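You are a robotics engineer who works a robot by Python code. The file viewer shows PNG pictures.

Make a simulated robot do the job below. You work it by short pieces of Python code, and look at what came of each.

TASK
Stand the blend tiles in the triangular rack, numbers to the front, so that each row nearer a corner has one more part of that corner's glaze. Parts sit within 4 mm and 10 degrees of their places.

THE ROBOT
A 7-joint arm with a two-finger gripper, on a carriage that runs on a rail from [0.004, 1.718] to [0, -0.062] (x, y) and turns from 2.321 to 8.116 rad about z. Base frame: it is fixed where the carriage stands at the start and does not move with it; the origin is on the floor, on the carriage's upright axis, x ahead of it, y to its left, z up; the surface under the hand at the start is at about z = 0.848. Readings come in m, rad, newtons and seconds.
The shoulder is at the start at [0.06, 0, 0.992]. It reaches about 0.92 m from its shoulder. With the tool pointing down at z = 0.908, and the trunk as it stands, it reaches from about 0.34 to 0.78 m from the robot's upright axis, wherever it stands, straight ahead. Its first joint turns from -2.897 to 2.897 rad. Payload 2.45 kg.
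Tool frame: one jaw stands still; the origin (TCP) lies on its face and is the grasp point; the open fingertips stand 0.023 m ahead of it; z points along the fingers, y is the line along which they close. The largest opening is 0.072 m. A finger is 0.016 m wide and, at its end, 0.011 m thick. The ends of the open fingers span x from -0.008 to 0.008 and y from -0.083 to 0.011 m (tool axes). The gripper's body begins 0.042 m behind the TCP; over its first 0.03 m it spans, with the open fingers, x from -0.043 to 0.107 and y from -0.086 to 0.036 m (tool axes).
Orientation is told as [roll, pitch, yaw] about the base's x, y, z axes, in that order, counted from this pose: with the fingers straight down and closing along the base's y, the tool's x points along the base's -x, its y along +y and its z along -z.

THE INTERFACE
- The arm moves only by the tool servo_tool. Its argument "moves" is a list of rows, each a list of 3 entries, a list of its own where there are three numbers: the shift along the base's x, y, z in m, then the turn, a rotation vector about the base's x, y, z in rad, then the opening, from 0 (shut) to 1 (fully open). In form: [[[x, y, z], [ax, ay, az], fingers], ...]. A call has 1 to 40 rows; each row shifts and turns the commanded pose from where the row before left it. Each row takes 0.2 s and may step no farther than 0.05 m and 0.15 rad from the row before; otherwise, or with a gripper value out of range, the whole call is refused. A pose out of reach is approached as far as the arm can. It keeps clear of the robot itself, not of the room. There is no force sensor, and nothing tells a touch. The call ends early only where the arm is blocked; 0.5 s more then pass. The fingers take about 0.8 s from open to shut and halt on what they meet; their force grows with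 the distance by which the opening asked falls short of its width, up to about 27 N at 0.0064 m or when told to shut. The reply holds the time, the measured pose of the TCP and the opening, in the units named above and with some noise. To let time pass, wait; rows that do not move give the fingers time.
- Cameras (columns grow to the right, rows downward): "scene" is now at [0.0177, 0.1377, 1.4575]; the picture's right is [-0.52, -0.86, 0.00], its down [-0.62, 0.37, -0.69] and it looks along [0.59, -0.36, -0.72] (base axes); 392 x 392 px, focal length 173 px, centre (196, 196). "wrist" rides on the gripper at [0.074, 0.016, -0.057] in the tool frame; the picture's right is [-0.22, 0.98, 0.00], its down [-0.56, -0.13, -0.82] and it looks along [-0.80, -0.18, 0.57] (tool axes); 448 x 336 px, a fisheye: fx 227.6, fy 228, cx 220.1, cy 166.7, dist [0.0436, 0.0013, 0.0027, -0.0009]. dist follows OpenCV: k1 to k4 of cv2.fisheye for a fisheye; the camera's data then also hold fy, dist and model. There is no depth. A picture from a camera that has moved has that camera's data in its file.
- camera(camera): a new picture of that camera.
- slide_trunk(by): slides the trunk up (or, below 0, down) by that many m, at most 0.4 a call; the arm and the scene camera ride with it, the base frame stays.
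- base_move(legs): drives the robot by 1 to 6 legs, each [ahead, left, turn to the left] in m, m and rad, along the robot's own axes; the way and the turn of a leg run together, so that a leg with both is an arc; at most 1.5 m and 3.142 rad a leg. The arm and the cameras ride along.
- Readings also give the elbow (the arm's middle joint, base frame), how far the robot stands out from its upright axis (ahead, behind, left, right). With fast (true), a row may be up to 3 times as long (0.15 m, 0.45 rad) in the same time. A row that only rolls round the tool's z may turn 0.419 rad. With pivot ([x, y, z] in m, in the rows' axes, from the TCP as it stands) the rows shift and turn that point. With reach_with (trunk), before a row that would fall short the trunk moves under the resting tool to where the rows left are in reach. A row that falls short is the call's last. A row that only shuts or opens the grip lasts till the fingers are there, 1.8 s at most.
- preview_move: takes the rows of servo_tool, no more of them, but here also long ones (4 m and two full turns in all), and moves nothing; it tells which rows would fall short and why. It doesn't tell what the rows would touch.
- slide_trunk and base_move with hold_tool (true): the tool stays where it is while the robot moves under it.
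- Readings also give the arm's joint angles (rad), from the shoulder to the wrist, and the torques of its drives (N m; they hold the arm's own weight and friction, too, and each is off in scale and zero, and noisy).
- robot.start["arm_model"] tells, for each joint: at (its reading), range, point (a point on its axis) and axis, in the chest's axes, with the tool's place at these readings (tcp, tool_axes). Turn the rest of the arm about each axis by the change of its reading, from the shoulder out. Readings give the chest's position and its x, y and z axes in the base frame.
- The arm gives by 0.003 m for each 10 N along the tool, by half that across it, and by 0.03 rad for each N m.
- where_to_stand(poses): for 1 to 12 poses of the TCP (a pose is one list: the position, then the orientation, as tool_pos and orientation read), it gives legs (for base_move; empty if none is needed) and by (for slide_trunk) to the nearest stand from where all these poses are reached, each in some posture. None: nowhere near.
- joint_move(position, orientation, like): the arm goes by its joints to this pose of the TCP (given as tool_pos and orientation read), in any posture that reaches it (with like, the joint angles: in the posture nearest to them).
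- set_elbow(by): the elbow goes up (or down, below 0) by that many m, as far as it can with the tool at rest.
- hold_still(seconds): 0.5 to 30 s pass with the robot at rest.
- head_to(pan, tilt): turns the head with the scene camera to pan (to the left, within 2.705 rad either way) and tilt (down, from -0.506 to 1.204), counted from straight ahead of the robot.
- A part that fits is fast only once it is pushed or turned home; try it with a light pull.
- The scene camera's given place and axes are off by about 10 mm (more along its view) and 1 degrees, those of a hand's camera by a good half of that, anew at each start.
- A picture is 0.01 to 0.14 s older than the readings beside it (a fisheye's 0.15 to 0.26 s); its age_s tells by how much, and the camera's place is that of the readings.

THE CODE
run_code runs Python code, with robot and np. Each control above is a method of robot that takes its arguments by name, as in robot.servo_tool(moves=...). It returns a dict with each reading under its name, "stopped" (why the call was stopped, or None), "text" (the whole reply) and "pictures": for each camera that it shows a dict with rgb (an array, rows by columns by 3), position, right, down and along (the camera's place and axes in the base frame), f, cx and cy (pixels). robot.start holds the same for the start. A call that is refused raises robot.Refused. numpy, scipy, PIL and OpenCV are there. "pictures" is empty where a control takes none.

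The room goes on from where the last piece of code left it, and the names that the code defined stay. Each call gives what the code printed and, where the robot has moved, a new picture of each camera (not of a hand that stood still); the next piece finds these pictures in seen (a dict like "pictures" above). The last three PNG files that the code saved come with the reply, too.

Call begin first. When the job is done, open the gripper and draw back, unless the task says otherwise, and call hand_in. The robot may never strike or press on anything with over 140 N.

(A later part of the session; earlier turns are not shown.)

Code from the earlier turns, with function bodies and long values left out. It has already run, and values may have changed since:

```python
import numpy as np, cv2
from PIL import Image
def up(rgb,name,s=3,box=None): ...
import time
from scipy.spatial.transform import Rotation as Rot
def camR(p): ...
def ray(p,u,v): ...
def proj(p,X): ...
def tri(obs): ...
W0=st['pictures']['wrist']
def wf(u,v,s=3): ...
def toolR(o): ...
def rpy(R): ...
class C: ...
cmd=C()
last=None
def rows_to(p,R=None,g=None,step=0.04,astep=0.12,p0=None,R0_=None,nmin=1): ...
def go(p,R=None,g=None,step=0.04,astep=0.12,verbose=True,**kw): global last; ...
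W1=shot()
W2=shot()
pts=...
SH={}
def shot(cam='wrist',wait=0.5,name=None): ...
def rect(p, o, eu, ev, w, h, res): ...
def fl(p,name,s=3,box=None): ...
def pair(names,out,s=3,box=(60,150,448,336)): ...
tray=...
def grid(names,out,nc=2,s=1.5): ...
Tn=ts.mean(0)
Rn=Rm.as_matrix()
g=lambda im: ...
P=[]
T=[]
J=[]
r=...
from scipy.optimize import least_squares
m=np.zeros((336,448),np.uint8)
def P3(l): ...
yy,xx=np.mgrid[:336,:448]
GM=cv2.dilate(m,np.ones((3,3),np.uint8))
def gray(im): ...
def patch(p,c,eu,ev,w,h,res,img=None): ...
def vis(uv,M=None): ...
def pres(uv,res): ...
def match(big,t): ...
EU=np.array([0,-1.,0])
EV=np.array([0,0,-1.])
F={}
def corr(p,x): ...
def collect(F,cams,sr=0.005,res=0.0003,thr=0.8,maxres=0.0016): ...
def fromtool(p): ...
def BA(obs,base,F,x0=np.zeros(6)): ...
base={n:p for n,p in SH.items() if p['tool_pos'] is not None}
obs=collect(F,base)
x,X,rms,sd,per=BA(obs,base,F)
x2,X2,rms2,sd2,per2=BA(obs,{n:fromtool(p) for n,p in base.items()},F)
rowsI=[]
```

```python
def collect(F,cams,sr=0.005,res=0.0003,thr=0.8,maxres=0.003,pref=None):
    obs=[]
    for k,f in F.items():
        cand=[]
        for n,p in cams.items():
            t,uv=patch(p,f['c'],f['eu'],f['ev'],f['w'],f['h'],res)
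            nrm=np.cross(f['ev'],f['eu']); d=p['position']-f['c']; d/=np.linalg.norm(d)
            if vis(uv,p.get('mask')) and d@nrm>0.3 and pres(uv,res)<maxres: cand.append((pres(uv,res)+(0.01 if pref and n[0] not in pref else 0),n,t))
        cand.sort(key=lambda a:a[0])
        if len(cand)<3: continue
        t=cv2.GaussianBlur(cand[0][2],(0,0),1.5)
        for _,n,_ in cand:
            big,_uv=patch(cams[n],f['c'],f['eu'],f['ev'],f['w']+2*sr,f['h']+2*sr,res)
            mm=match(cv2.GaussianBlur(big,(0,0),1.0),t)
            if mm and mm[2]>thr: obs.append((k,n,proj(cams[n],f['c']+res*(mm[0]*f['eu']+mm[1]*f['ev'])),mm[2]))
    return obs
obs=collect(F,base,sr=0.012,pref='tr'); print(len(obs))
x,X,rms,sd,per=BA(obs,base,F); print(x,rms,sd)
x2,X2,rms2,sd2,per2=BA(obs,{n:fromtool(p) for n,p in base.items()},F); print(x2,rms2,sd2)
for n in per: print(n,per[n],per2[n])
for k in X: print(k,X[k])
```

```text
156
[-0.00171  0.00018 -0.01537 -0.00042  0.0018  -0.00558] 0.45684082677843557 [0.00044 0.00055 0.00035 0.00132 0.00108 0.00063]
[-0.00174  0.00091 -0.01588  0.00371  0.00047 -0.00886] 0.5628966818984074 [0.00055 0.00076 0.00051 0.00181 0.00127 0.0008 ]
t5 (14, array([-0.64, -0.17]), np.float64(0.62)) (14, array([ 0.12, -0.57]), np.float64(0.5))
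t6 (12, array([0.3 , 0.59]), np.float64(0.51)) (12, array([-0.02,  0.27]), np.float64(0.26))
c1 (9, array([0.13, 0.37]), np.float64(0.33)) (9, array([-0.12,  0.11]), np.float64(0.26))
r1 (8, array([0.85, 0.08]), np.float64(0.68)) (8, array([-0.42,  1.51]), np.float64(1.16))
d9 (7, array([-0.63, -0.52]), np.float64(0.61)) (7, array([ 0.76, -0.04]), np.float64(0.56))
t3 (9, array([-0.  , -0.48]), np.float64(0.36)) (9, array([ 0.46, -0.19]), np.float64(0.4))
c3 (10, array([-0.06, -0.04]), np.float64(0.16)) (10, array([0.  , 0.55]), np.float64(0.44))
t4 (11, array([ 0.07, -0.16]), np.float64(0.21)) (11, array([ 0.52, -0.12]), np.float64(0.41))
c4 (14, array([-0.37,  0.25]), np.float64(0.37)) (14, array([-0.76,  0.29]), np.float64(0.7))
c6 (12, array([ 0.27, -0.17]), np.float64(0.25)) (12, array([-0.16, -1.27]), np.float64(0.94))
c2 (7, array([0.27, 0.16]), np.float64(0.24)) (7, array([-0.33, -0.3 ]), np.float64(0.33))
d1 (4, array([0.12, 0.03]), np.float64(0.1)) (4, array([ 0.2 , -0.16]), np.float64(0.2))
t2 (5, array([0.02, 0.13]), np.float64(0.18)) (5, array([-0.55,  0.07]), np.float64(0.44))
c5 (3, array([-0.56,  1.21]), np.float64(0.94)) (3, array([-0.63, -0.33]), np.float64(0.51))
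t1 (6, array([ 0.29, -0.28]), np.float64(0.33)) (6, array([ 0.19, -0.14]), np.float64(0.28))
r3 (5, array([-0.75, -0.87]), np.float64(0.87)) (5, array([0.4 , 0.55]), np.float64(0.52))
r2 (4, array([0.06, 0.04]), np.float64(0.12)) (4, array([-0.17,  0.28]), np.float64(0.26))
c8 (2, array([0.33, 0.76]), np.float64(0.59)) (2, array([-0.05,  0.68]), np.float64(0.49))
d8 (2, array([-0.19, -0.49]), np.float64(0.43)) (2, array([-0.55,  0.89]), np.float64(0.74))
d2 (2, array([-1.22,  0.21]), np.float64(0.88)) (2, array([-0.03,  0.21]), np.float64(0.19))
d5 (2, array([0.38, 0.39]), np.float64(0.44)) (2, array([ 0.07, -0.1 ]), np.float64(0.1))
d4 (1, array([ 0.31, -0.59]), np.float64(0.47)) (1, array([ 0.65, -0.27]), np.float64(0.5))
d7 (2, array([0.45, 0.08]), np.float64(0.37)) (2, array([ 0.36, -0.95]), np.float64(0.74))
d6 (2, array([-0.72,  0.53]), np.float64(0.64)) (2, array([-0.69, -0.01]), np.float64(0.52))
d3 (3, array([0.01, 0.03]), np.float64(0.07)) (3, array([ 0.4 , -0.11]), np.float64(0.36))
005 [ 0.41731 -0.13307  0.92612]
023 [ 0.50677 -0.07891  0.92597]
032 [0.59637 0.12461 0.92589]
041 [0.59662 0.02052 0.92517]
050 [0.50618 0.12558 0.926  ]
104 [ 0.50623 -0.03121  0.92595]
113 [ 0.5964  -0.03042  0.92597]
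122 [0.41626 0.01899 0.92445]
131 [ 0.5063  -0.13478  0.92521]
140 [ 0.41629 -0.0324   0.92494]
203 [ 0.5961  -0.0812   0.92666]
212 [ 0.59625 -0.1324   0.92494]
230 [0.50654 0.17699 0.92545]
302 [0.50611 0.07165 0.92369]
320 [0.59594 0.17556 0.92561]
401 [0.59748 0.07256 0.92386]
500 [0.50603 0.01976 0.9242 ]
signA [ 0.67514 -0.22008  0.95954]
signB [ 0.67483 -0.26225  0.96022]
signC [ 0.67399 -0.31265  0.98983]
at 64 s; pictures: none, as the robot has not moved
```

```python
def toolcam(x):
    p=dict(W0); p['position']=Tn.copy(); p['right'],p['down'],p['along']=Rn.T; return corr(p,x)
def tof(uv,s=3): return (np.array([447,335])-uv+.5)*s-.5
fp=np.array([[0.008,0,0.023],[-0.008,0,0.023],[0.008,0.011,0.023],[0.008,-0.072,0.023],[-0.008,-0.072,0.023],[0.008,-0.083,0.023]])
for xx_ in (np.zeros(6),x,x2):
    tc=toolcam(xx_); print(tc['position']); print(np.round(tof(proj(tc,fp))).tolist())
avg=np.median(np.array([p['rgb'] for p in base.values()]),0).astype(np.uint8)
from PIL import ImageDraw
def draw(rgb,pts,name,s=6,box=(170,90,410,240),lines=(),gain=1):
    im=Image.fromarray(np.clip(np.ascontiguousarray(rgb[::-1,::-1])*float(gain),0,255).astype(np.uint8)).crop(box); im=im.resize((im.width*s,im.height*s),Image.BICUBIC); d=ImageDraw.Draw(im)
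    cv=lambda uv:tof(np.asarray(uv),s)-np.array(box[:2])*s
    for uv,col in pts:
        for a in cv(uv).reshape(-1,2): d.ellipse([a[0]-2,a[1]-2,a[0]+2,a[1]+2],fill=col)
    for uv,col in lines: d.line([tuple(a) for a in cv(uv)],fill=col)
    if name: im.save(name)
    return im
draw(avg,[(proj(toolcam(np.zeros(6)),fp),'red'),(proj(toolcam(x),fp),'lime')],'a.png',gain=1.4)
```

```text
[ 0.07363  0.01616 -0.0565 ]
[[692.0, 682.0], [670.0, 610.0], [620.0, 693.0], [1070.0, 600.0], [1023.0, 548.0], [1110.0, 589.0]]
[ 0.0862   0.01721 -0.06545]
[[681.0, 660.0], [663.0, 599.0], [618.0, 670.0], [1024.0, 594.0], [985.0, 547.0], [1064.0, 585.0]]
[ 0.0862   0.01718 -0.06634]
[[679.0, 661.0], [662.0, 600.0], [617.0, 670.0], [1022.0, 596.0], [982.0, 549.0], [1061.0, 587.0]]
at 64 s; pictures: a.png
```

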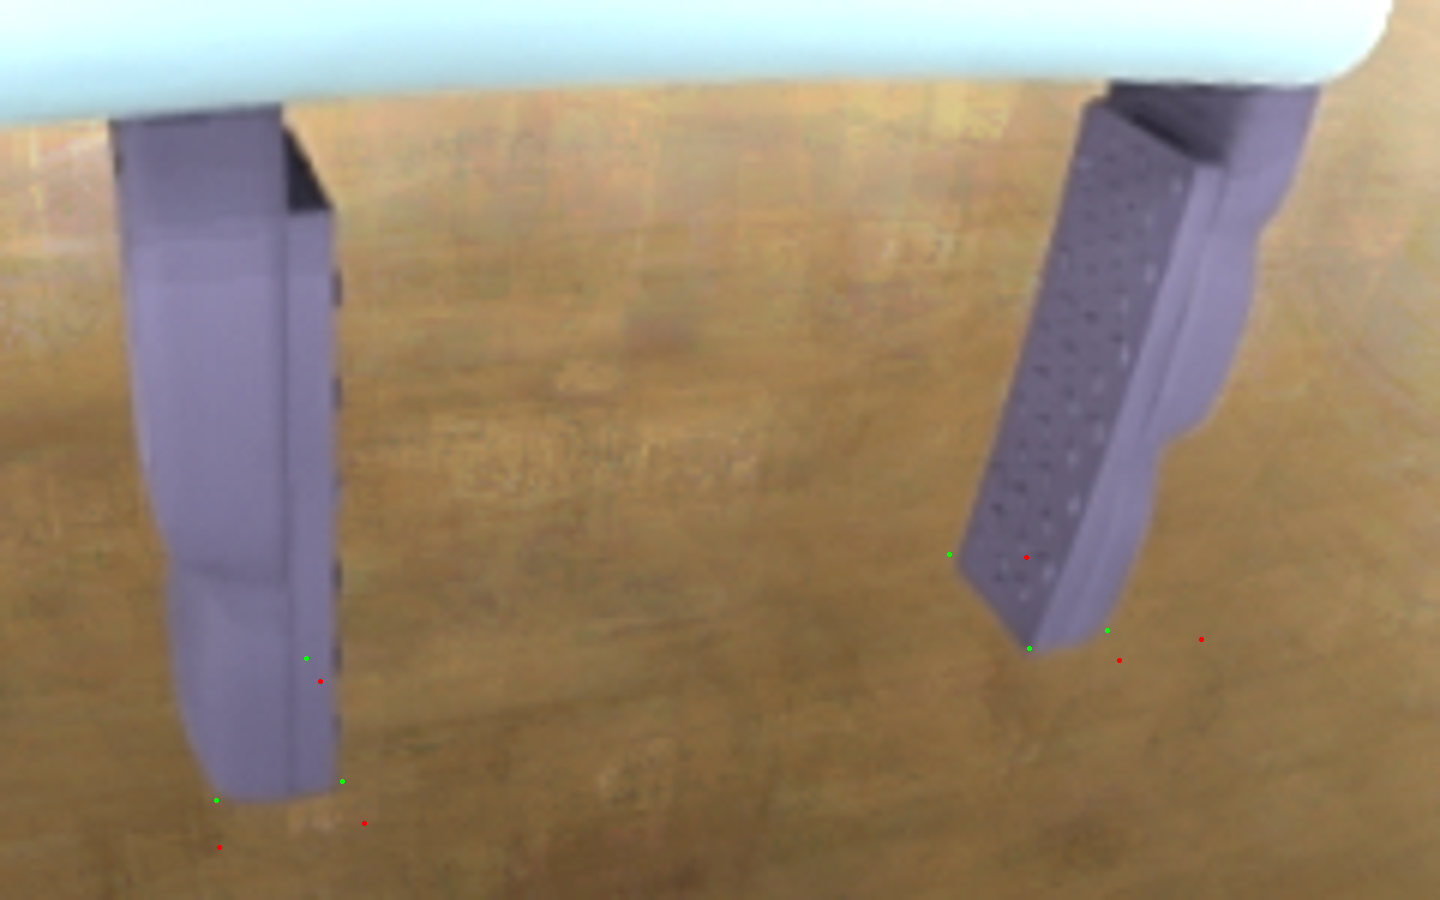

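```python
print(SH['d9']['position'],SH['d9']['along'],SH['d9']['tool_pos'])
for i in range(3):
    for j in range(7):
        F[tray[i][j]]['c']=np.array([0.4163+0.09*i,0.176-0.052*j,0.925])
for k,c in dict(signA=[0.675,-0.22,0.96],signB=[0.675,-0.265,0.96],signC=[0.675,-0.32,0.99],signD=[0.675,-0.37,0.99]).items(): F[k]['c']=np.array(c)
cams={n:corr(p,x) for n,p in base.items()}
obs=collect(F,cams,sr=0.003,thr=0.85); print(len(obs))
x,X,rms,sd,per=BA(obs,base,F,x); print(x,rms,sd)
x2,X2,rms2,sd2,per2=BA(obs,{n:fromtool(p) for n,p in base.items()},F,x); print(x2,rms2,sd2)
cams={n:corr(p,x) for n,p in base.items()}
for k,(a,b) in pts.items():
    Xx,e=tri([(corr(W1,x),*wf(*a)),(corr(W2,x),*wf(*b))]); print(k,np.round(Xx,4))
ims=[rect(cams[n],[0.48,-0.21,0.878],[0,-1,0],[-1,0,0],0.13,0.06,0.0002) for n in ['d1','d2','d5','d8','d9','r1','d4','c8']]
Image.fromarray(g(np.vstack([np.hstack(ims[i:i+2]) for i in range(0,8,2)]))).save('b.png')
```

```text
[ 0.3283 -0.2223  1.0466] [ 0.7966 -0.1764 -0.5782] [0.4013, -0.2394, 0.9889]
173
[-0.00161  0.00058 -0.01562 -0.00089  0.00163 -0.00589] 0.4760127553393584 [0.00037 0.00049 0.00033 0.00132 0.0011  0.00062]
[-0.00122  0.00053 -0.01615  0.00253  0.00119 -0.0084 ] 0.5931226821890746 [0.00055 0.00076 0.00048 0.00195 0.00141 0.00082]
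t004 topL [ 0.4224 -0.1206  0.9397]
t004 topR [ 0.4245 -0.1513  0.9339]
t131 TL [ 0.5121 -0.1182  0.9382]
t212 TL [ 0.5999 -0.1182  0.9384]
board TL [ 0.6839 -0.1918  1.0024]
slot r6 1 [ 0.4067 -0.2234  0.8722]
slot r6 6 [ 0.404  -0.4746  0.8721]
slot r5 1 [ 0.4537 -0.2478  0.8779]
slot r4 1 [ 0.5022 -0.2737  0.8866]
slot r3 1 [ 0.5517 -0.2982  0.8928]
slot r3 3 [ 0.5499 -0.4011  0.8931]
vase bot [ 0.6491 -0.6046  0.8341]
ledge R [ 0.414  -0.1649  0.8722]
at 64 s; pictures: b.png
```

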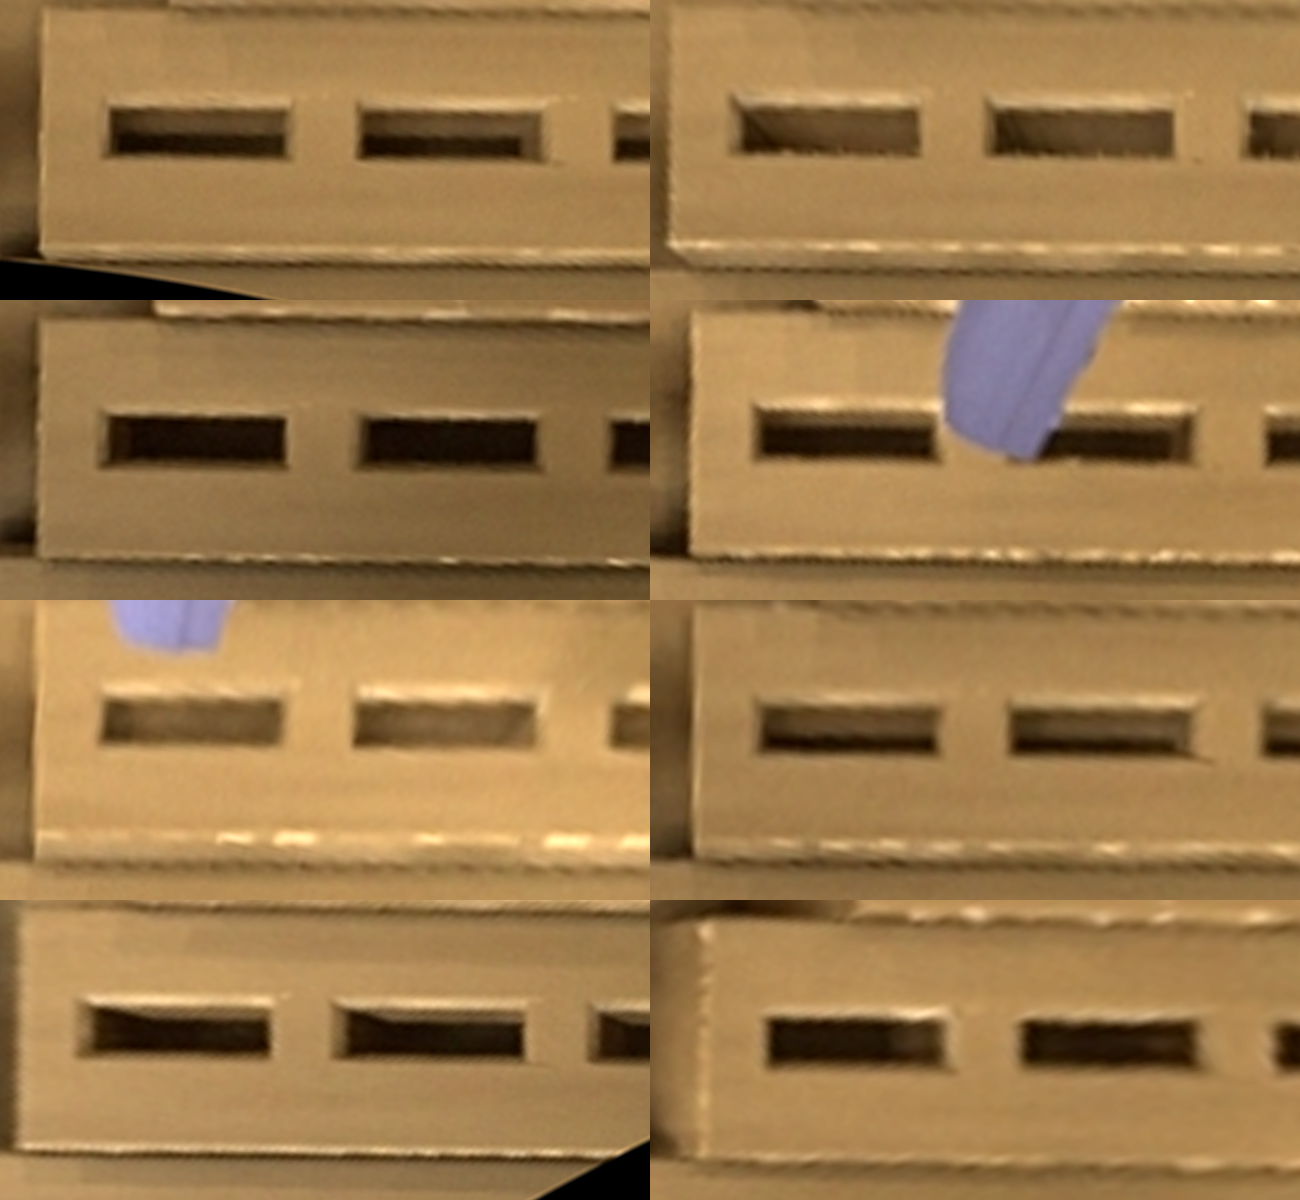

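```python
from scipy.ndimage import gaussian_filter1d, map_coordinates
# rack params: x0,y0,z0,yaw,dx,dz,dy,w,t
rk=np.array([0.4035,-0.3495,0.870,-0.005,0.048,0.007,0.0505,0.0365,0.0102])
def slotc(rk,r,k):
    c,s=np.cos(rk[3]),np.sin(rk[3]); a=r*rk[4]; b=((5-r)/2-k)*rk[6]
    return np.array([rk[0]+c*a-s*b,rk[1]+s*a+c*b,rk[2]+r*rk[5]])
def slot_edges(rk,r,k):
    c=slotc(rk,r,k); ex=np.array([np.cos(rk[3]),np.sin(rk[3]),0]); ey=np.array([-ex[1],ex[0],0])
    return [(c+ex*rk[8]/2,ex,ey,0.024),(c-ex*rk[8]/2,-ex,ey,0.024),(c+ey*rk[7]/2,ey,ex,0.005),(c-ey*rk[7]/2,-ey,ex,0.005)]
def edge_meas(p,G,c,n,t,L,sr=0.0025,sign=1,M=None,ming=4,res=0.0001):
    s=np.arange(-sr,sr+1e-9,res); l=np.linspace(-L/2,L/2,max(5,int(L/0.0005)))
    Xs=c+s[:,None,None]*n+l[None,:,None]*t; uv=proj(p,Xs)
    if not vis(uv,M): return None
    I=map_coordinates(G,[uv[...,1],uv[...,0]],order=3,prefilter=False,mode='nearest').mean(1)
    d=np.gradient(I)*sign if sign else np.abs(np.gradient(I))
    i=d.argmax()
    if i<2 or i>len(s)-3: return None
    tt=proj(p,c+t*0.001)-proj(p,c-t*0.001); tt/=np.linalg.norm(tt); nn=np.array([-tt[1],tt[0]])
    ppm=abs((proj(p,c+n*0.001)-proj(p,c-n*0.001))@nn)/0.002
    gr=d[i]/res/ppm
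    if gr<ming: return None
    off=s[i]+res*(d[i-1]-d[i+1])/(2*(d[i-1]-2*d[i]+d[i+1]))
    return proj(p,c+n*off),nn,gr,off,ppm
def slot_obs(p,rk,slots,sr=0.0025,M=None):
    G=gray(p['rgb']); out=[]
    for r,k in slots:
        for e,(c,n,t,L) in enumerate(slot_edges(rk,r,k)):
            d=p['position']-c
            if np.linalg.norm(d)>0.3: continue
            el=np.degrees(np.arctan2(d[2],d@n))   # <90: camera on the outer side (near edge)
            if el<52 or el>140: continue
            mm=edge_meas(p,G,c,n,t,L,sr,1,M)
            if mm and mm[4]>500: out.append((r,k,e,mm[0],mm[1],mm[3]))
    return out
ALL=[(r,k) for r in range(6) for k in range(6-r)]
def fullBA(obs,sob,base,x,X,rk,sp=0.0005,sa=0.002):
    keys=sorted({o[0] for o in obs}); ki={k:i for i,k in enumerate(keys)}; names=list(base)
    by={n:[o for o in obs if o[1]==n] for n in names}
    nX=3*len(keys)
    fobs=np.array([[336,791],[1029,655],[957,566]])/6+np.array([170,90]); fobs=np.array([447,335])-(fobs-0.5+0.5/6)
    def res(v,split=False):
        x=v[:6];rk=v[6:15];Xs=v[15:15+nX].reshape(-1,3);D=v[15+nX:].reshape(-1,6);o1=[];o2=[]
        E={(r,k):[e[0] for e in slot_edges(rk,r,k)] for r,k in ALL}
        for i,n in enumerate(names):
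            c=corr(corr(base[n],x),D[i]); l=by[n]
            if l: o1.append((proj(c,Xs[[ki[o[0]] for o in l]])-np.array([o[2] for o in l])).ravel()/0.2)
            l=sob[n]
            if l: o2.append(((proj(c,np.array([E[o[0],o[1]][o[2]] for o in l]))-np.array([o[3] for o in l]))*np.array([o[4] for o in l])).sum(1)/0.3)
        o1=np.concatenate(o1);o2=np.concatenate(o2)
        o3=(proj(toolcam(x),fp[[0,3,4]])-fobs).ravel()/1.0
        if split: return o1*0.2,o2*0.3,o3
        rob=lambda r:np.sign(r)*np.sqrt(2*(np.sqrt(1+(r/1.5)**2)-1))*1.5
        return np.r_[rob(o1),rob(o2),o3,(D[:,:3]/sp).ravel(),(D[:,3:]/sa).ravel()]
    v0=np.r_[x,rk,np.ravel([X[k] for k in keys]),np.zeros(6*len(names))]
    s=least_squares(res,v0,x_scale=0.001,max_nfev=12); v=s.x
    a,b,c=res(v,True); print('rms',a.std(),b.std(),c)
    print('sd',np.sqrt(np.diag(np.linalg.inv(s.jac.T@s.jac)))[:15])
    return v[:6],v[6:15],{k:v[15:15+nX].reshape(-1,3)[ki[k]] for k in keys},dict(zip(names,v[15+nX:].reshape(-1,6)))
t0=time.time()
sob={n:slot_obs(cams[n],rk,ALL,0.003) for n in cams}; print({n:len(v) for n,v in sob.items()})
x,rk,X,D=fullBA(obs,sob,base,x,X,rk); print(x,rk,time.time()-t0)
```

```text
{'r1': 24, 'r2': 19, 'r3': 7, 't1': 0, 't2': 0, 't3': 0, 't4': 2, 't5': 1, 't6': 0, 'c1': 0, 'c2': 0, 'c3': 1, 'c4': 0, 'c5': 0, 'c6': 2, 'c7': 0, 'c8': 9, 'd1': 47, 'd2': 44, 'd3': 34, 'd4': 23, 'd5': 56, 'd6': 28, 'd7': 14, 'd8': 37, 'd9': 22}
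rms 0.05272951786153814 0.31464142129278855 [-1.80745 -0.04074 -0.05296 -0.4392   1.09353  0.38146]
sd [0.00028 0.00035 0.00044 0.00126 0.00085 0.00082 0.00035 0.00032 0.00048 0.00092 0.00006 0.00008 0.00006 0.00007 0.00005]
[-0.00131  0.00109 -0.01592 -0.00135  0.00152 -0.00514] [ 0.40372 -0.34767  0.87413 -0.0112   0.04789  0.00704  0.04993  0.03548  0.0095 ] 10.860134840011597
at 64 s; pictures: none, as the robot has not moved
```

```python
cams={n:corr(corr(base[n],x),D[n]) for n in base}
obs=collect(F,cams,sr=0.002,thr=0.85)
sob={n:slot_obs(cams[n],rk,ALL,0.0018) for n in cams}
x,rk,X,D=fullBA(obs,sob,base,x,X,rk,sp=0.0007,sa=0.002); print(x,rk)
cams={n:corr(corr(base[n],x),D[n]) for n in base}
TC=toolcam(x); Tc=TC['position']; Rc_=camR(TC)
def toolof(c):
    Rt=camR(c)@Rc_.T; return c['position']-Rt@Tc,Rt
A=[]
for n in base:
    pv,Rv=toolof(cams[n]); pg,Rg=toolof(corr(base[n],x)); pr=np.array(base[n]['tool_pos']);Rr=toolR(base[n]['orientation'])
    a=np.r_[(pg-pv),Rot.from_matrix(Rg@Rv.T).as_rotvec(),(pr-pv),Rot.from_matrix(Rr@Rv.T).as_rotvec(),base[n]['cmdp']-pv,Rot.from_matrix(base[n]['cmdR']@Rv.T).as_rotvec()]*1000
    A.append(a); print(n,np.round(a[:6],1),np.round(a[6:12],1),np.round(a[12:],1))
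print(np.round(np.std(A,0),2))
```

```text
rms 0.04535152749171446 0.28362412145201915 [-1.64728  0.00805 -0.00943 -0.38547  1.13754  0.4578 ]
sd [0.00032 0.00037 0.00052 0.00136 0.00094 0.0009  0.00042 0.00038 0.00055 0.00105 0.00007 0.00008 0.00007 0.00006 0.00005]
[-0.0014   0.00114 -0.01583 -0.00057  0.00164 -0.00522] [ 0.4037  -0.34774  0.87404 -0.01113  0.04785  0.00706  0.04992  0.0354   0.00947]
r1 [ 0.5 -0.7 -0.4 -1.6 -0.5 -0.4] [-1.7  0.7  0.3 -1.1  1.1  0.2] [ 1.1 -0.6  0.5 -0.1 -0.9  0.2]
r2 [-0.1 -0.3  0.3  0.1 -0.4 -0.5] [-0.1  0.4 -0.4 -0.4  0.9  1.3] [ 0.9 -2.3  0.5  0.6 -1.1  1.3]
r3 [ 0.4  0.3  0.8  1.5 -1.6  1.2] [-0.2 -0.1 -1.2 -0.5  1.8  1.2] [ 0.3 -1.1 -1.3  0.5 -0.2  1.2]
t1 [ 0.6 -0.2 -0.3 -0.2 -0.4  0.4] [-0.3 -0.2 -0.2 -1.1  2.   0.2] [ 0.4 -1.8  1.6 -0.1  0.   0.2]
t2 [ 0.2  0.1 -0.5  0.5  0.2 -0.1] [-0.   0.5 -1.1 -0.6  1.4  0.6] [ 0.7  0.7 -1.7  0.4 -0.6  0.6]
t3 [ 0.   0.   0.6  0.4 -0.3 -0.3] [-0.7 -0.7  0.3 -1.8  1.5 -0. ] [-0.1 -0.3 -1.9 -0.8 -0.5 -0. ]
t4 [-0.5 -0.3  0.5  0.3 -0.7  0.2] [ 0.2 -0.6  0.1 -1.   1.   0.5] [-0.1  0.5 -0.2  0.  -1.   0.5]
t5 [ 1.   1.1 -0.5  0.8  0.3 -0.1] [ 0.9 -0.6  0.8 -0.5  1.4  1.5] [-0.1 -2.1  1.1  0.5 -0.6  1.5]
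t6 [ 0.  -0.3 -1.  -0.1  1.1 -0.5] [-0.3 -0.3 -0.2 -1.5  2.  -0.1] [-0.5 -1.7  1.8 -0.5  0.  -0.1]
c1 [-0.2 -0.2 -0.7  0.   0.4 -0.2] [-1.2  0.6 -0.3  0.5 -0.9 -0.3] [-0.  -0.4  0.6 -1.1 -5.7 -0.2]
c2 [-0.4 -0.2  0.3 -0.7  1.1  0.4] [-0.1 -0.7  0.2  1.9 -2.  -1.2] [-0.4 -0.5  0.7 -0.8 -0.5  0.8]
c3 [-0.2 -0.3  0.2  1.7  1.  -1.5] [-0.9  0.1 -0.2 -1.2  0.2 -1.2] [-0.5  0.3  0.1  2.8  1.2 -2.2]
c4 [-0.6  0.8 -0.2 -0.1  0.1  0.8] [-1.   0.9 -0.2  1.5 -1.1  2.1] [ 0.4 -0.4 -0.3 -1.5  2.9  1.1]
c5 [-0.7  0.8 -0.7  0.3  1.5  1.1] [-0.1 -0.2  0.5  2.3  0.   0.6] [ 0.6 -0.7 -0.6 -1.4  1.  -1. ]
c6 [-0.1 -0.5  0.2  0.1  0.2  0.5] [ 1.   0.9  0.7  0.8 -1.2 -0.8] [ 0.5  0.3  0.9  1.5 -0.1  2.4]
c7 [ 0.3  0.2 -0.3  0.3  0.3 -1. ] [-0.2  1.9  0.8  2.1 -0.4 -0.8] [-0.   0.6  0.2 -2.4 -0.8 -0.8]
c8 [-0.5  0.1  0.2 -0.4  1.5  0.5] [-0.5 -0.6 -0.2  0.2  1.4  0.9] [-0.2  0.1  0.5  4.5  4.2  0.9]
d1 [-0.1 -0.6  0.2 -0.8 -0.2  0.5] [ 0.   0.2  0.3 -0.2 -0.8 -1.4] [-0.9  1.1  0.5 -0.2 -4.8 -0.4]
d2 [-0.1  1.1 -0.3  1.4 -0.6  1.4] [ 0.4  0.1 -0.1  1.1 -0.4  0.3] [ 0.6  0.2  1.6  1.1 -4.4 -0.7]
d3 [-0.2 -0.1 -0.  -0.6 -0.1 -0.4] [ 0.3 -0.8  0.6 -1.7 -1.2 -2.2] [ 1.2 -1.8  1.8 -1.7 -5.2 -1.2]
d4 [ 0.8  0.1 -0.2  0.7 -1.1 -0.8] [ 0.3  0.6  0.   0.8 -2.5 -0.2] [ 0.8 -0.4  0.6  2.2 -2.9  0.8]
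d5 [-0.3 -0.9 -0.1 -0.7 -0.2 -0.4] [-0.2 -0.7 -0.1  2.3 -1.  -0.4] [-0.5 -0.5  0.5  5.  -4.  -1.7]
d6 [-0.5  0.3  0.2  0.2  0.5  0.1] [-0.  -0.2  0.2  1.1 -0.9  0.4] [ 0.3 -2.1  0.7  0.1 -2.9 -4.3]
d7 [-0.2 -0.5  0.2 -1.2  0.8 -0.1] [ 1.2 -0.7  0.5  0.   2.  -0.6] [ 0.2 -0.  -0.6 -2.  -4.  -0.6]
d8 [-0.1 -0.6  1.  -1.   0.1 -0.2] [-1.2  0.2 -0.1  0.5 -0.5 -0.8] [-1.4 -1.1  2.5 -1.5 -0.9 -0.9]
d9 [ 0.8  0.9  0.4  0.3  0.2 -0.1] [ 0.5 -0.2 -0.3  0.7 -1.9 -1.9] [-0.8 -0.8  0.8 -1.3 -5.9 -0.9]
[0.45 0.54 0.48 0.79 0.74 0.67 0.68 0.65 0.5  1.23 1.37 1.03 0.63 0.93 1.05 1.81 2.52 1.35]
at 64 s; pictures: none, as the robot has not moved
```

```python
for row in tray: print([ (k,np.round(X[k],4).tolist()) for k in row if k in X])
def ruler(im,o,res,step=0.005):
    im=Image.fromarray(im); d=ImageDraw.Draw(im)
    for i in np.arange(0,im.width,step/res): d.line([(i,0),(i,6)],fill='yellow')
    for i in np.arange(0,im.height,step/res): d.line([(0,i),(6,i)],fill='yellow')
    return np.array(im)
g2=lambda im,a=1.4:np.clip(im.astype(float)*a,0,255).astype(np.uint8)
ims=[ruler(g2(rect(cams[n],[X['104'][0],0.0,0.95],[0,-1,0],[0,0,-1],0.06,0.09,0.0002)),0,0.0002) for n in ['t4','t5','c1','c6']]
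ims2=[ruler(g2(rect(cams[n],[0.44,0.0,0.9385],[0,-1,0],[-1,0,0],0.06,0.04,0.0002)),0,0.0002) for n in ['t4','t5','c1','c5']]
Image.fromarray(np.vstack([np.hstack(ims),np.hstack(ims2)])).save('a.png')
```

```text
[('122', [0.4167, 0.0201, 0.9244]), ('140', [0.4166, -0.0321, 0.9244]), ('221', [0.4166, -0.0842, 0.9244]), ('005', [0.4166, -0.1358, 0.9245])]
[('230', [0.5069, 0.1763, 0.9244]), ('050', [0.5067, 0.1241, 0.9248]), ('302', [0.5066, 0.0721, 0.9244]), ('500', [0.5065, 0.0199, 0.9245]), ('104', [0.5065, -0.0321, 0.9247]), ('023', [0.5064, -0.084, 0.9248]), ('131', [0.5063, -0.136, 0.9249])]
[('320', [0.5966, 0.1761, 0.9246]), ('032', [0.5965, 0.124, 0.9245]), ('401', [0.5966, 0.0719, 0.9247]), ('041', [0.5964, 0.0199, 0.9247]), ('113', [0.5963, -0.032, 0.9247]), ('203', [0.5961, -0.084, 0.9249]), ('212', [0.596, -0.1361, 0.925])]
at 64 s; pictures: a.png
```

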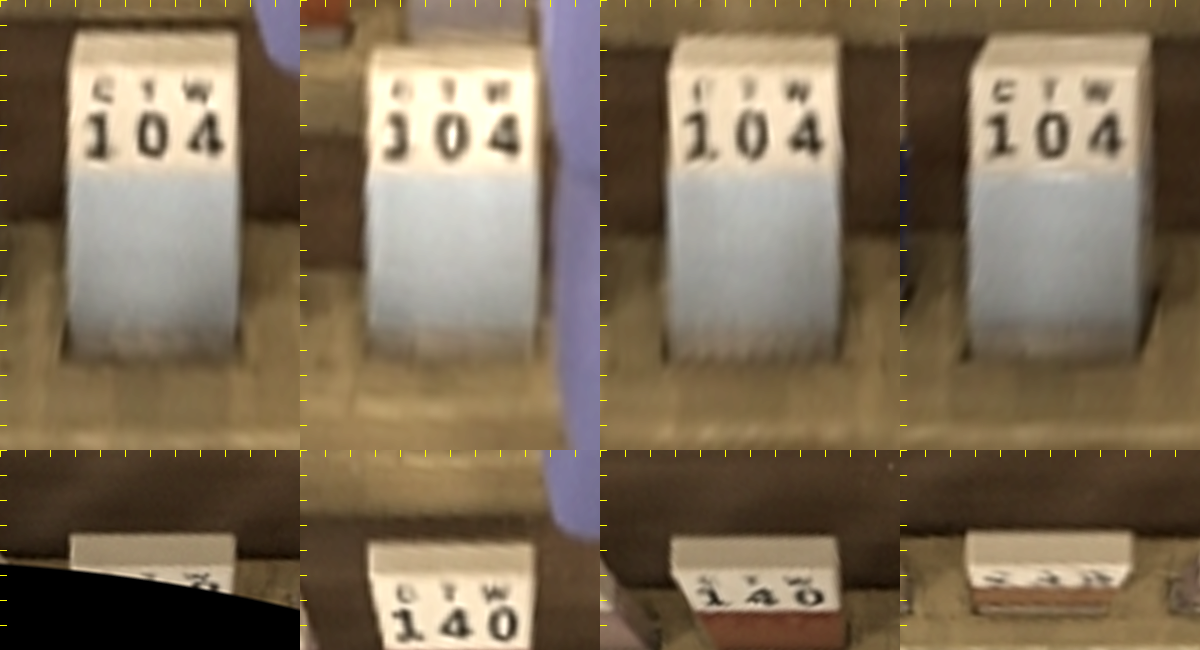

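```python
w0=corr(W0,x);w1=corr(W1,x);w2=corr(W2,x)
def plane(p,a,b):
    n=np.cross(ray(p,*wf(*a)),ray(p,*wf(*b))); return n/np.linalg.norm(n),p['position']
def hit(p,a,pl):
    d=ray(p,*wf(*a)); t=((pl[1]-p['position'])@pl[0])/(d@pl[0]); return p['position']+t*d
pl=plane(w1,(5,440),(280,865))
for a in [(480,340),(540,650),(585,880)]: print('front post rear edge',hit(w0,a,pl))
print('ledge L',tri([(w1,*wf(290,338)),(cams['c6'],447-(957-896),335-(444-336))]))
print('ledge R',tri([(w2,*wf(0,395))  ,(w1,*wf(400,335))])[0])
ims=[rect(c,[0.3,0.24,1.3],[1,0,0],[0,0,-1],0.6,0.5,0.001) for c in [w1,cams['t6'],cams['c1'],cams['c7']]]
Image.fromarray(g2(np.vstack([np.hstack(ims[:2]),np.hstack(ims[2:])]))).save('a.png')
```

```text
front post rear edge [0.49654 0.24569 1.14845]
front post rear edge [0.4914  0.24194 1.00295]
front post rear edge [0.49309 0.24598 0.75432]
ledge L (array([0.7159 , 0.19278, 1.0876 ]), [array([ 0.1, -0.1]), array([-0.1,  0. ])])
ledge R [0.66896 0.10561 1.09839]
at 64 s; pictures: a.png
```

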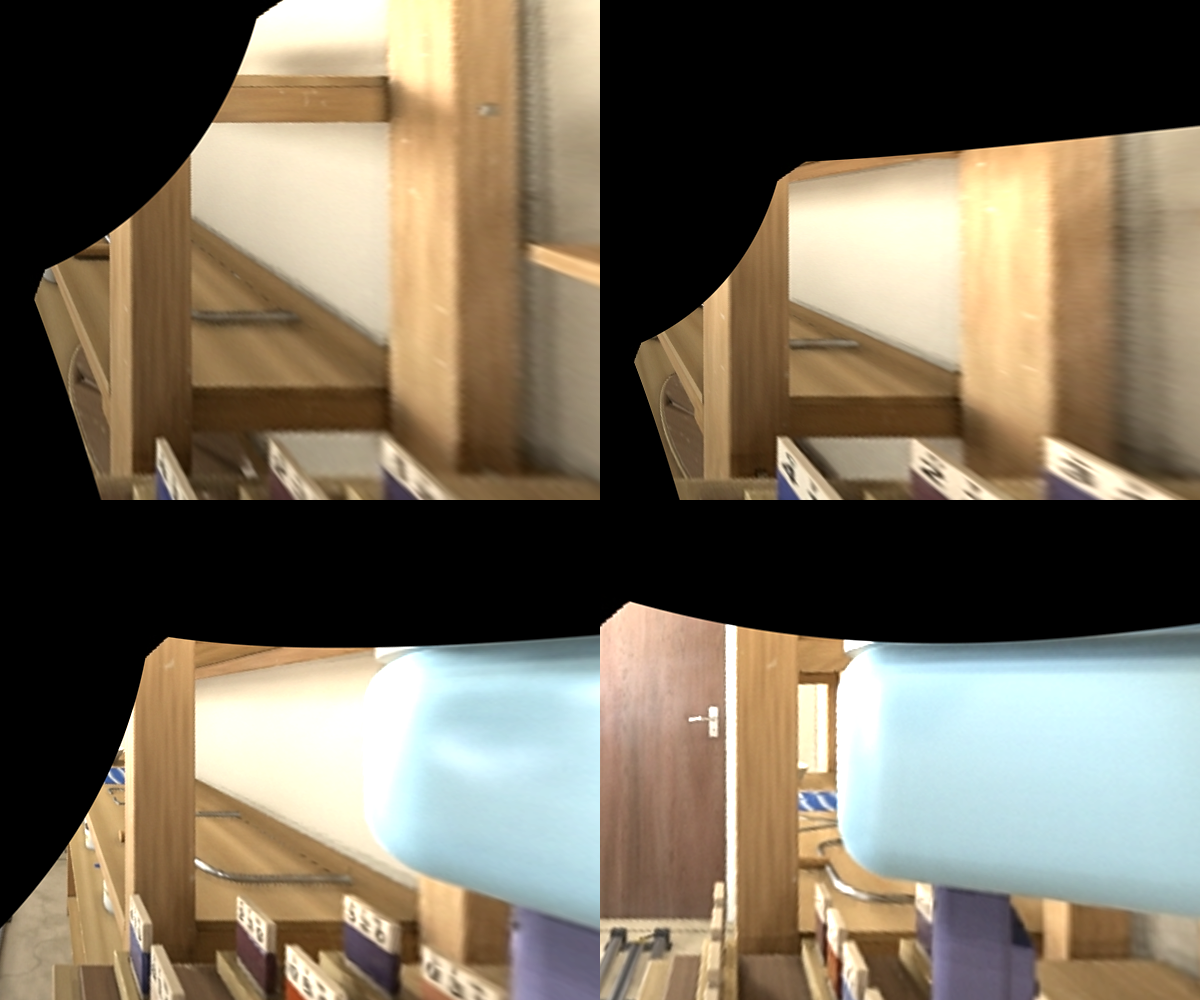

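```python
EX=np.array([1.,0,0]);EY=np.array([0,1.,0]);EZ=np.array([0,0,1.])
out={'L':[],'R':[],'glaze':[],'topback':[]}
for i in range(3):
  for j in range(7):
    k=tray[i][j]
    if k not in X: continue
    c0=np.array([X[k][0],0.1772-0.052*j,0])
    for n,p in cams.items():
        d=p['position']-c0-[0,0,0.925]
        if np.linalg.norm(d)>0.24 or d[0]>-0.05: continue
        G=gray(p['rgb'])
        if d[1]<0.017:
            m_=edge_meas(p,G,c0+[0,0.017,0.921],EY,EZ,0.008,0.002,-1,ming=10)
            if m_: out['L'].append((i,j,0.017+m_[3]))
        if d[1]>-0.017:
            m_=edge_meas(p,G,c0+[0,-0.017,0.921],-EY,EZ,0.008,0.002,-1,ming=10)
            if m_: out['R'].append((i,j,-0.017-m_[3]))
        m_=edge_meas(p,G,c0+[0,0,0.915],EZ,EY,0.024,0.002,1,ming=15)
        if m_: out['glaze'].append((i,j,0.915+m_[3]))
        m_=edge_meas(p,G,c0+[0.007,0,0.937],EX,EY,0.024,0.003,-1,ming=10)
        if m_: out['topback'].append((np.arctan2(d[2]-0.012,-d[0]+0.007),j,0.007+m_[3]))
for k,v in out.items():
    v=np.array(v); print(k,len(v),np.median(v[:,2]),v[:,2].std())
v=np.array(out['topback']); A_=np.c_[np.ones(len(v)),1/np.tan(v[:,0])]; print(np.linalg.lstsq(A_,v[:,2],rcond=None)[0])
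for k in 'LR':
    v=np.array(out[k]); print(np.linalg.lstsq(np.c_[np.ones(len(v)),v[:,0]-1,v[:,1]-3],v[:,2],rcond=None)[0])
```

```text
L 34 0.016794941794028594 0.000407676801837247
R 33 -0.01625351931283949 0.0003897090902025517
glaze 44 0.915194478631038 0.00025177197323744254
topback 52 0.006296487827047528 0.00044687871079916416
[ 0.00771 -0.00179]
[ 0.01669 -0.00032  0.00005]
[-0.01633 -0.00043  0.00006]
at 64 s; pictures: none, as the robot has not moved
```

```python
TW=0.033;TT=0.0074;ZT=0.936
IJ={tray[i][j]:(i,j) for i in range(3) for j in range(7)}
def tilec(k):
    i,j=IJ[k]; return np.array([0.4166+0.0899*i-0.00007*(j-3)+TT/2,0.1774-0.052*j-0.0004*(i-1)+0.00005*(j-3),ZT])
LAB={}
def mk_template(c,cs,w=0.028,h=0.02):
    l=[]
    for n,p in cs.items():
        t,uv=patch(p,c,EU,EV,w,h,0.0003); d=p['position']-c; d/=np.linalg.norm(d)
        if vis(uv,p.get('mask')) and -d[0]>0.3: l.append((pres(uv,0.0003),t))
    l.sort(key=lambda a:a[0])
    if not l: return None
    ts=[(t-t.mean())/t.std() for r_,t in l[:3] if r_<l[0][0]*1.3]
    return cv2.GaussianBlur(np.mean(ts,0).astype(np.float32),(0,0),1.0)
for k in IJ:
    c=X[k] if k in X else tilec(k)+[-TT/2,-0.0012,0.9245-ZT]
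    LAB[k]=dict(c=c,t=mk_template(c,cams),w=0.028,h=0.02)
for k in X:
    if k.startswith('sign'): LAB[k]=dict(c=X[k],t=mk_template(X[k],cams,F[k]['w'],F[k]['h']),w=F[k]['w'],h=F[k]['h'])
print([k for k in LAB if LAB[k]['t'] is None])
TC=toolcam(x)
def mask_for(w,tile=False):
    m=np.zeros((336,448),np.uint8)
    cv2.fillPoly(m,[P3([(405,0),(405,100),(430,310),(490,345),(1180,320),(1215,300),(1245,120),(1200,70),(930,0)])],1)
    def box(x0,x1,y0,y1,z0,z1):
        Pp=np.array([[a,b,c] for a in(x0,x1) for b in(y0,y1) for c in np.linspace(z0,z1,6)])
        cv2.fillConvexPoly(m,cv2.convexHull(proj(TC,Pp).round().astype(np.int32)),1)
    box(-0.009,0.009,-0.001,0.014,-0.04,0.024); box(-0.009,0.009,-w-0.016,-w+0.001,-0.04,0.024)
    if tile: box(-0.005,0.005,-0.034,0.001,0.004,tile)
    m[np.hypot(xx-220,yy-167)>245]=1; m[:2]=1;m[-2:]=1;m[:,:2]=1;m[:,-2:]=1
    return cv2.dilate(m,np.ones((3,3),np.uint8))
free=set(ALL)
def label_obs(c,M,skip=(),sr=0.003):
    out=[];G=gray(c['rgb'])
    for k,f in LAB.items():
        if k in skip or f['t'] is None: continue
        d=c['position']-f['c']
        if np.linalg.norm(d)>0.35 or -d[0]/np.linalg.norm(d)<0.3: continue
        t,uv=patch(c,f['c'],EU,EV,f['w'],f['h'],0.0003,G)
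        if not vis(uv,M) or pres(uv,0.0003)>0.003: continue
        big,_=patch(c,f['c'],EU,EV,f['w']+2*sr,f['h']+2*sr,0.0003,G)
        mm=match(cv2.GaussianBlur(big,(0,0),1.0),f['t'])
        if mm and mm[2]>0.85: out.append((k,proj(c,f['c']+0.0003*(mm[0]*EU+mm[1]*EV))))
    return out
def localize(p,tile=False,skip=(),verbose=True):
    b=corr(p,x); M=mask_for(p['gripper_width'],tile); d=np.zeros(6)
    pr=np.array(p['tool_pos']);Rr=toolR(p['orientation'])
    for it in range(2):
        c=corr(b,d); lo=label_obs(c,M,skip); so=slot_obs(c,rk,sorted(free),0.0022 if it==0 else 0.0015,M)
        Xl=np.array([LAB[o[0]]['c'] for o in lo]); Xs=np.array([slot_edges(rk,o[0],o[1])[o[2]][0] for o in so])
        def res(d,split=False):
            c=corr(b,d); o=[np.zeros(0)]
            if lo: o.append((proj(c,Xl)-np.array([a[1] for a in lo])).ravel()/0.2)
            if so: o.append(((proj(c,Xs)-np.array([a[3] for a in so]))*np.array([a[4] for a in so])).sum(1)/0.35)
            o=np.concatenate(o)
            if split: return o
            o=np.sign(o)*np.sqrt(np.log1p((o/2)**2))*2
            pv,Rv=toolof(c)
            return np.r_[o,d[:3]/0.0005,d[3:]/0.0008,(pv-pr)/0.0008,Rot.from_matrix(Rv@Rr.T).as_rotvec()/0.0016]
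        d=least_squares(res,d,x_scale=0.001).x
    c=corr(b,d); c['mask']=M; c['tp'],c['tR']=toolof(c); r_=res(d,True)
    if verbose: print('loc: labels',len(lo),'edges',len(so),'rms',np.round(np.sqrt((r_**2).mean()),2) if len(r_) else None,'d',np.round(d*1000,1),'tool',np.round(c['tp'],4),np.round(rpy(c['tR']),4))
    return c
RD=toolR([0,0,0])
go([0.42,-0.2,1.03],RD,g=0.040/0.072)
tc=tilec('500'); print(tc)
go([tc[0],tc[1]+TW/2+0.003,1.03]); go([tc[0],tc[1]+TW/2+0.003,ZT+0.023+0.006],step=0.02)
p=shot(); c=localize(p)
def boxlines(c,ctr,R=np.eye(3),h=0.057):
    V=lambda a,b,z:np.asarray(ctr)+R@np.array([a*TT/2,b*TW/2,z])
    L=[]
    for A_,B_ in [((-1,1,0),(-1,-1,0)),((1,1,0),(1,-1,0)),((-1,1,0),(1,1,0)),((-1,-1,0),(1,-1,0)),((-1,1,0),(-1,1,-h)),((-1,-1,0),(-1,-1,-h)),((-1,1,-h),(-1,-1,-h))]:
        L.append((proj(c,np.linspace(V(*A_),V(*B_),6)),'lime'))
    return L
draw(p['rgb'],[],'a.png',lines=boxlines(c,tc),box=(150,120,370,320),gain=1.3)
```

```text
[]
at [0.4202, -0.2004, 1.0302] [0.003, -0.004, 0.0] g 0.0399 err [ 0.2 -0.4  0.2] q [-0.229, 0.34, -0.913, 1.991, 0.024, 1.127, -1.154]
[0.5102 0.0214 0.936 ]
at [0.5091, 0.0423, 1.0291] [0.003, -0.004, 0.0] g 0.0399 err [-1.1  1.4 -0.9] q [-0.737, 0.428, -0.85, 1.862, 0.049, 1.194, -0.599]
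at [0.5102, 0.0411, 0.9646] [0.003, -0.004, 0.0] g 0.0399 err [-0.   0.2 -0.4] q [-0.693, 0.524, -0.805, 1.953, 0.225, 1.014, -0.648]
loc: labels 9 edges 0 rms 0.28 d [-0.   1.1 -0.4 -0.7  0.2 -0.3] tool [0.51   0.0419 0.9652] [ 0.0019 -0.0031  0.0004]
at 69 s; pictures: scene, wrist, a.png
```

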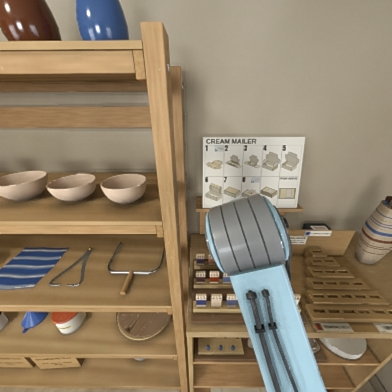

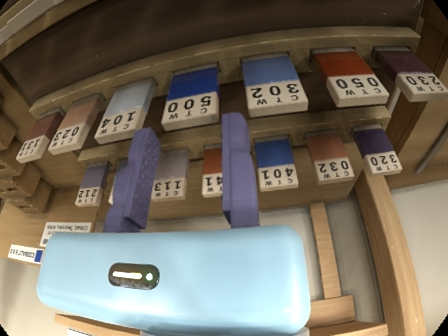

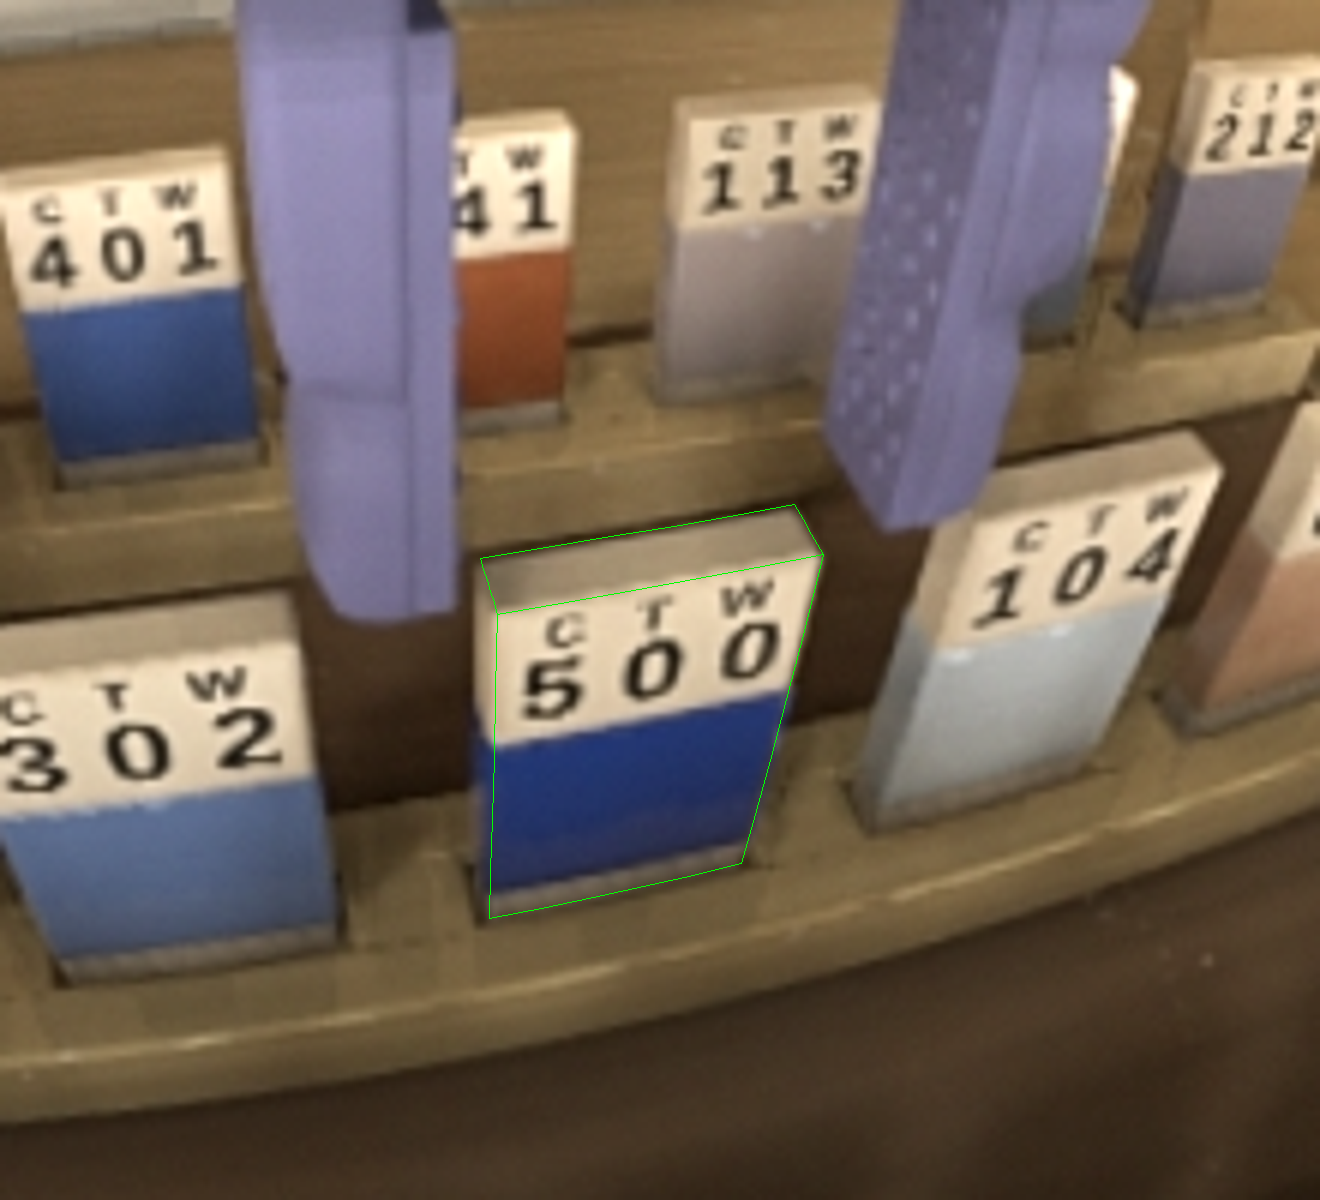

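```python
TW=0.0336
ZG=ZT+0.005
tgt=np.array([tc[0],tc[1]+TW/2+0.0025,ZG])
e=c['tp']-cmd.p
go(tgt-e*[1,1,0]*0.7,step=0.008)
p=shot(); c=localize(p); print('off',np.round((c['tp']-tgt)*1000,2))
draw(p['rgb'],[],'a.png',lines=boxlines(c,tc),box=(150,120,370,320),gain=1.3,s=4)
```

```text
at [0.5096, 0.0394, 0.9407] [0.003, -0.004, 0.002] g 0.0399 err [-0.7 -0.6 -0.3] q [-0.66, 0.559, -0.77, 1.981, 0.286, 0.946, -0.667]
loc: labels 8 edges 0 rms 0.4 d [-1.  -0.5 -0.4 -0.4  0.2  0.1] tool [0.5099 0.0397 0.9412] [ 0.0015 -0.002   0.0002]
off [-0.3  -0.97  0.24]
at 70 s; pictures: scene, wrist, a.png
```

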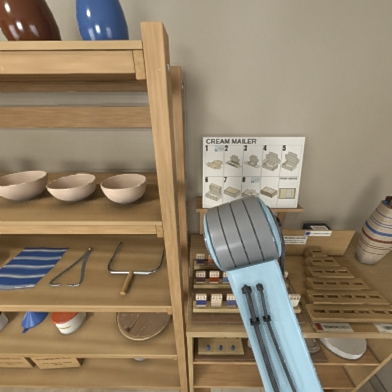

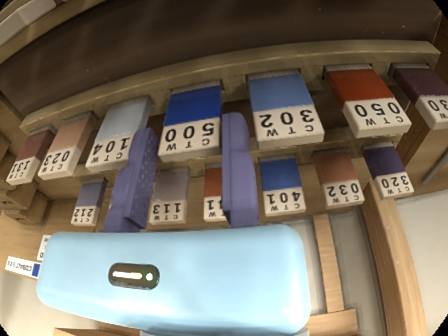

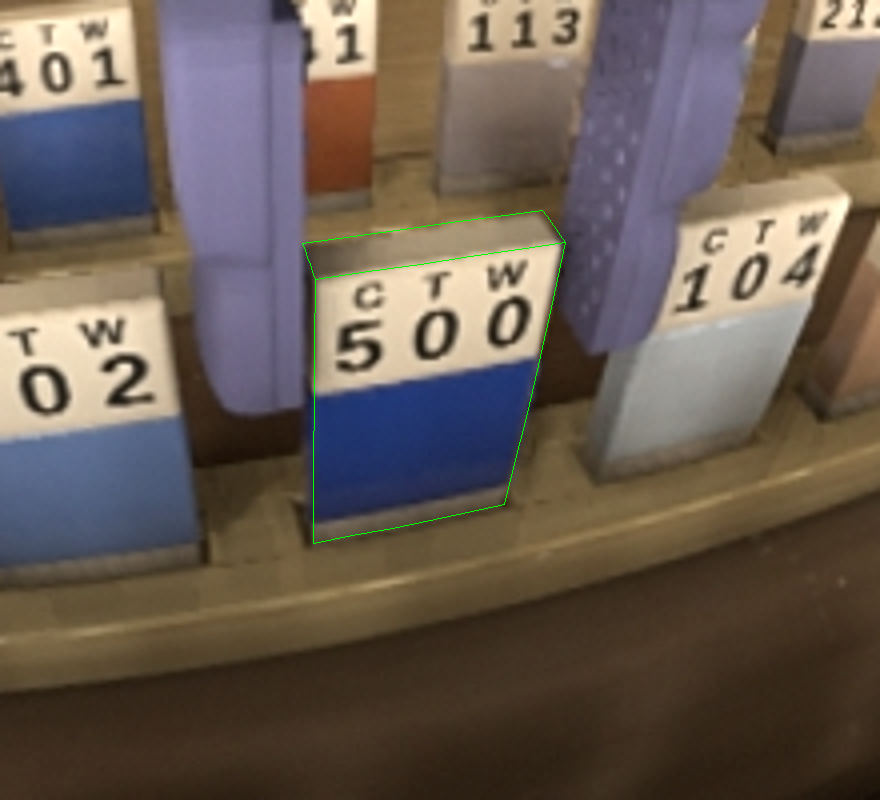

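```python
def grip(w,n=1):
    global last
    last=robot.servo_tool(moves=[[[0,0,0],[0,0,0],w/0.072]]*n); cmd.g=w/0.072
    return last['gripper_width']
go(cmd.p+[0,-0.001,0])
p=shot(); c=localize(p); print('gap',(c['tp'][1]-tc[1]-TW/2)*1000)
print(grip(0.0355),grip(0.0315),grip(0.024))
p=shot(); cg=localize(p,tile=0.065,skip=('500',)); print(p['gripper_width'])
draw(p['rgb'],[],'a.png',lines=boxlines(cg,tc),box=(150,120,370,320),gain=1.3,s=4)
go(cmd.p+[0,0,0.03],step=0.006)
go([cmd.p[0],cmd.p[1],1.04],step=0.02)
p=shot(); c=localize(p,tile=0.08,skip=('500',)); PH=p
inh=cg['tR'].T@(tc-cg['tp']); print(inh)
draw(p['rgb'],[],'b.png',lines=boxlines(c,c['tp']+c['tR']@inh,h=0.07),box=(150,120,370,320),gain=1.3,s=6)
```

```text
at [0.5093, 0.0391, 0.9412] [0.003, -0.004, 0.0] g 0.0399 err [-1.   0.1  0.2] q [-0.658, 0.559, -0.77, 1.981, 0.286, 0.946, -0.668]
loc: labels 8 edges 0 rms 0.34 d [-1.1  1.2  0.5 -0.5 -0.3  0.5] tool [0.5098 0.0388 0.9414] [ 0.0017 -0.0032  0.0004]
gap 0.5781799758496735
0.0359 0.0337 0.0329
loc: labels 9 edges 0 rms 0.34 d [-1.   1.2  0.6 -0.4 -0.2  0.5] tool [0.5098 0.0386 0.9413] [ 0.0008 -0.0032  0.0004]
0.0329
at [0.5102, 0.0402, 0.9716] [0.001, -0.002, 0.0] g 0.0329 err [-0.1  1.2  0.6] q [-0.684, 0.513, -0.801, 1.943, 0.199, 1.03, -0.639]
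at [0.5119, 0.0394, 1.0418] [0.0, 0.001, 0.0] g 0.0329 err [1.6 0.4 1.8] q [-0.745, 0.422, -0.871, 1.84, 0.03, 1.236, -0.613]
loc: labels 8 edges 0 rms 0.32 d [-0.6  0.6  0.1  0.1 -1.1  0.6] tool [0.5112 0.0396 1.0401] [-0.     -0.0003  0.0014]
[-0.00035 -0.01716  0.0053 ]
at 77 s; pictures: scene, wrist, a.png, b.png
```

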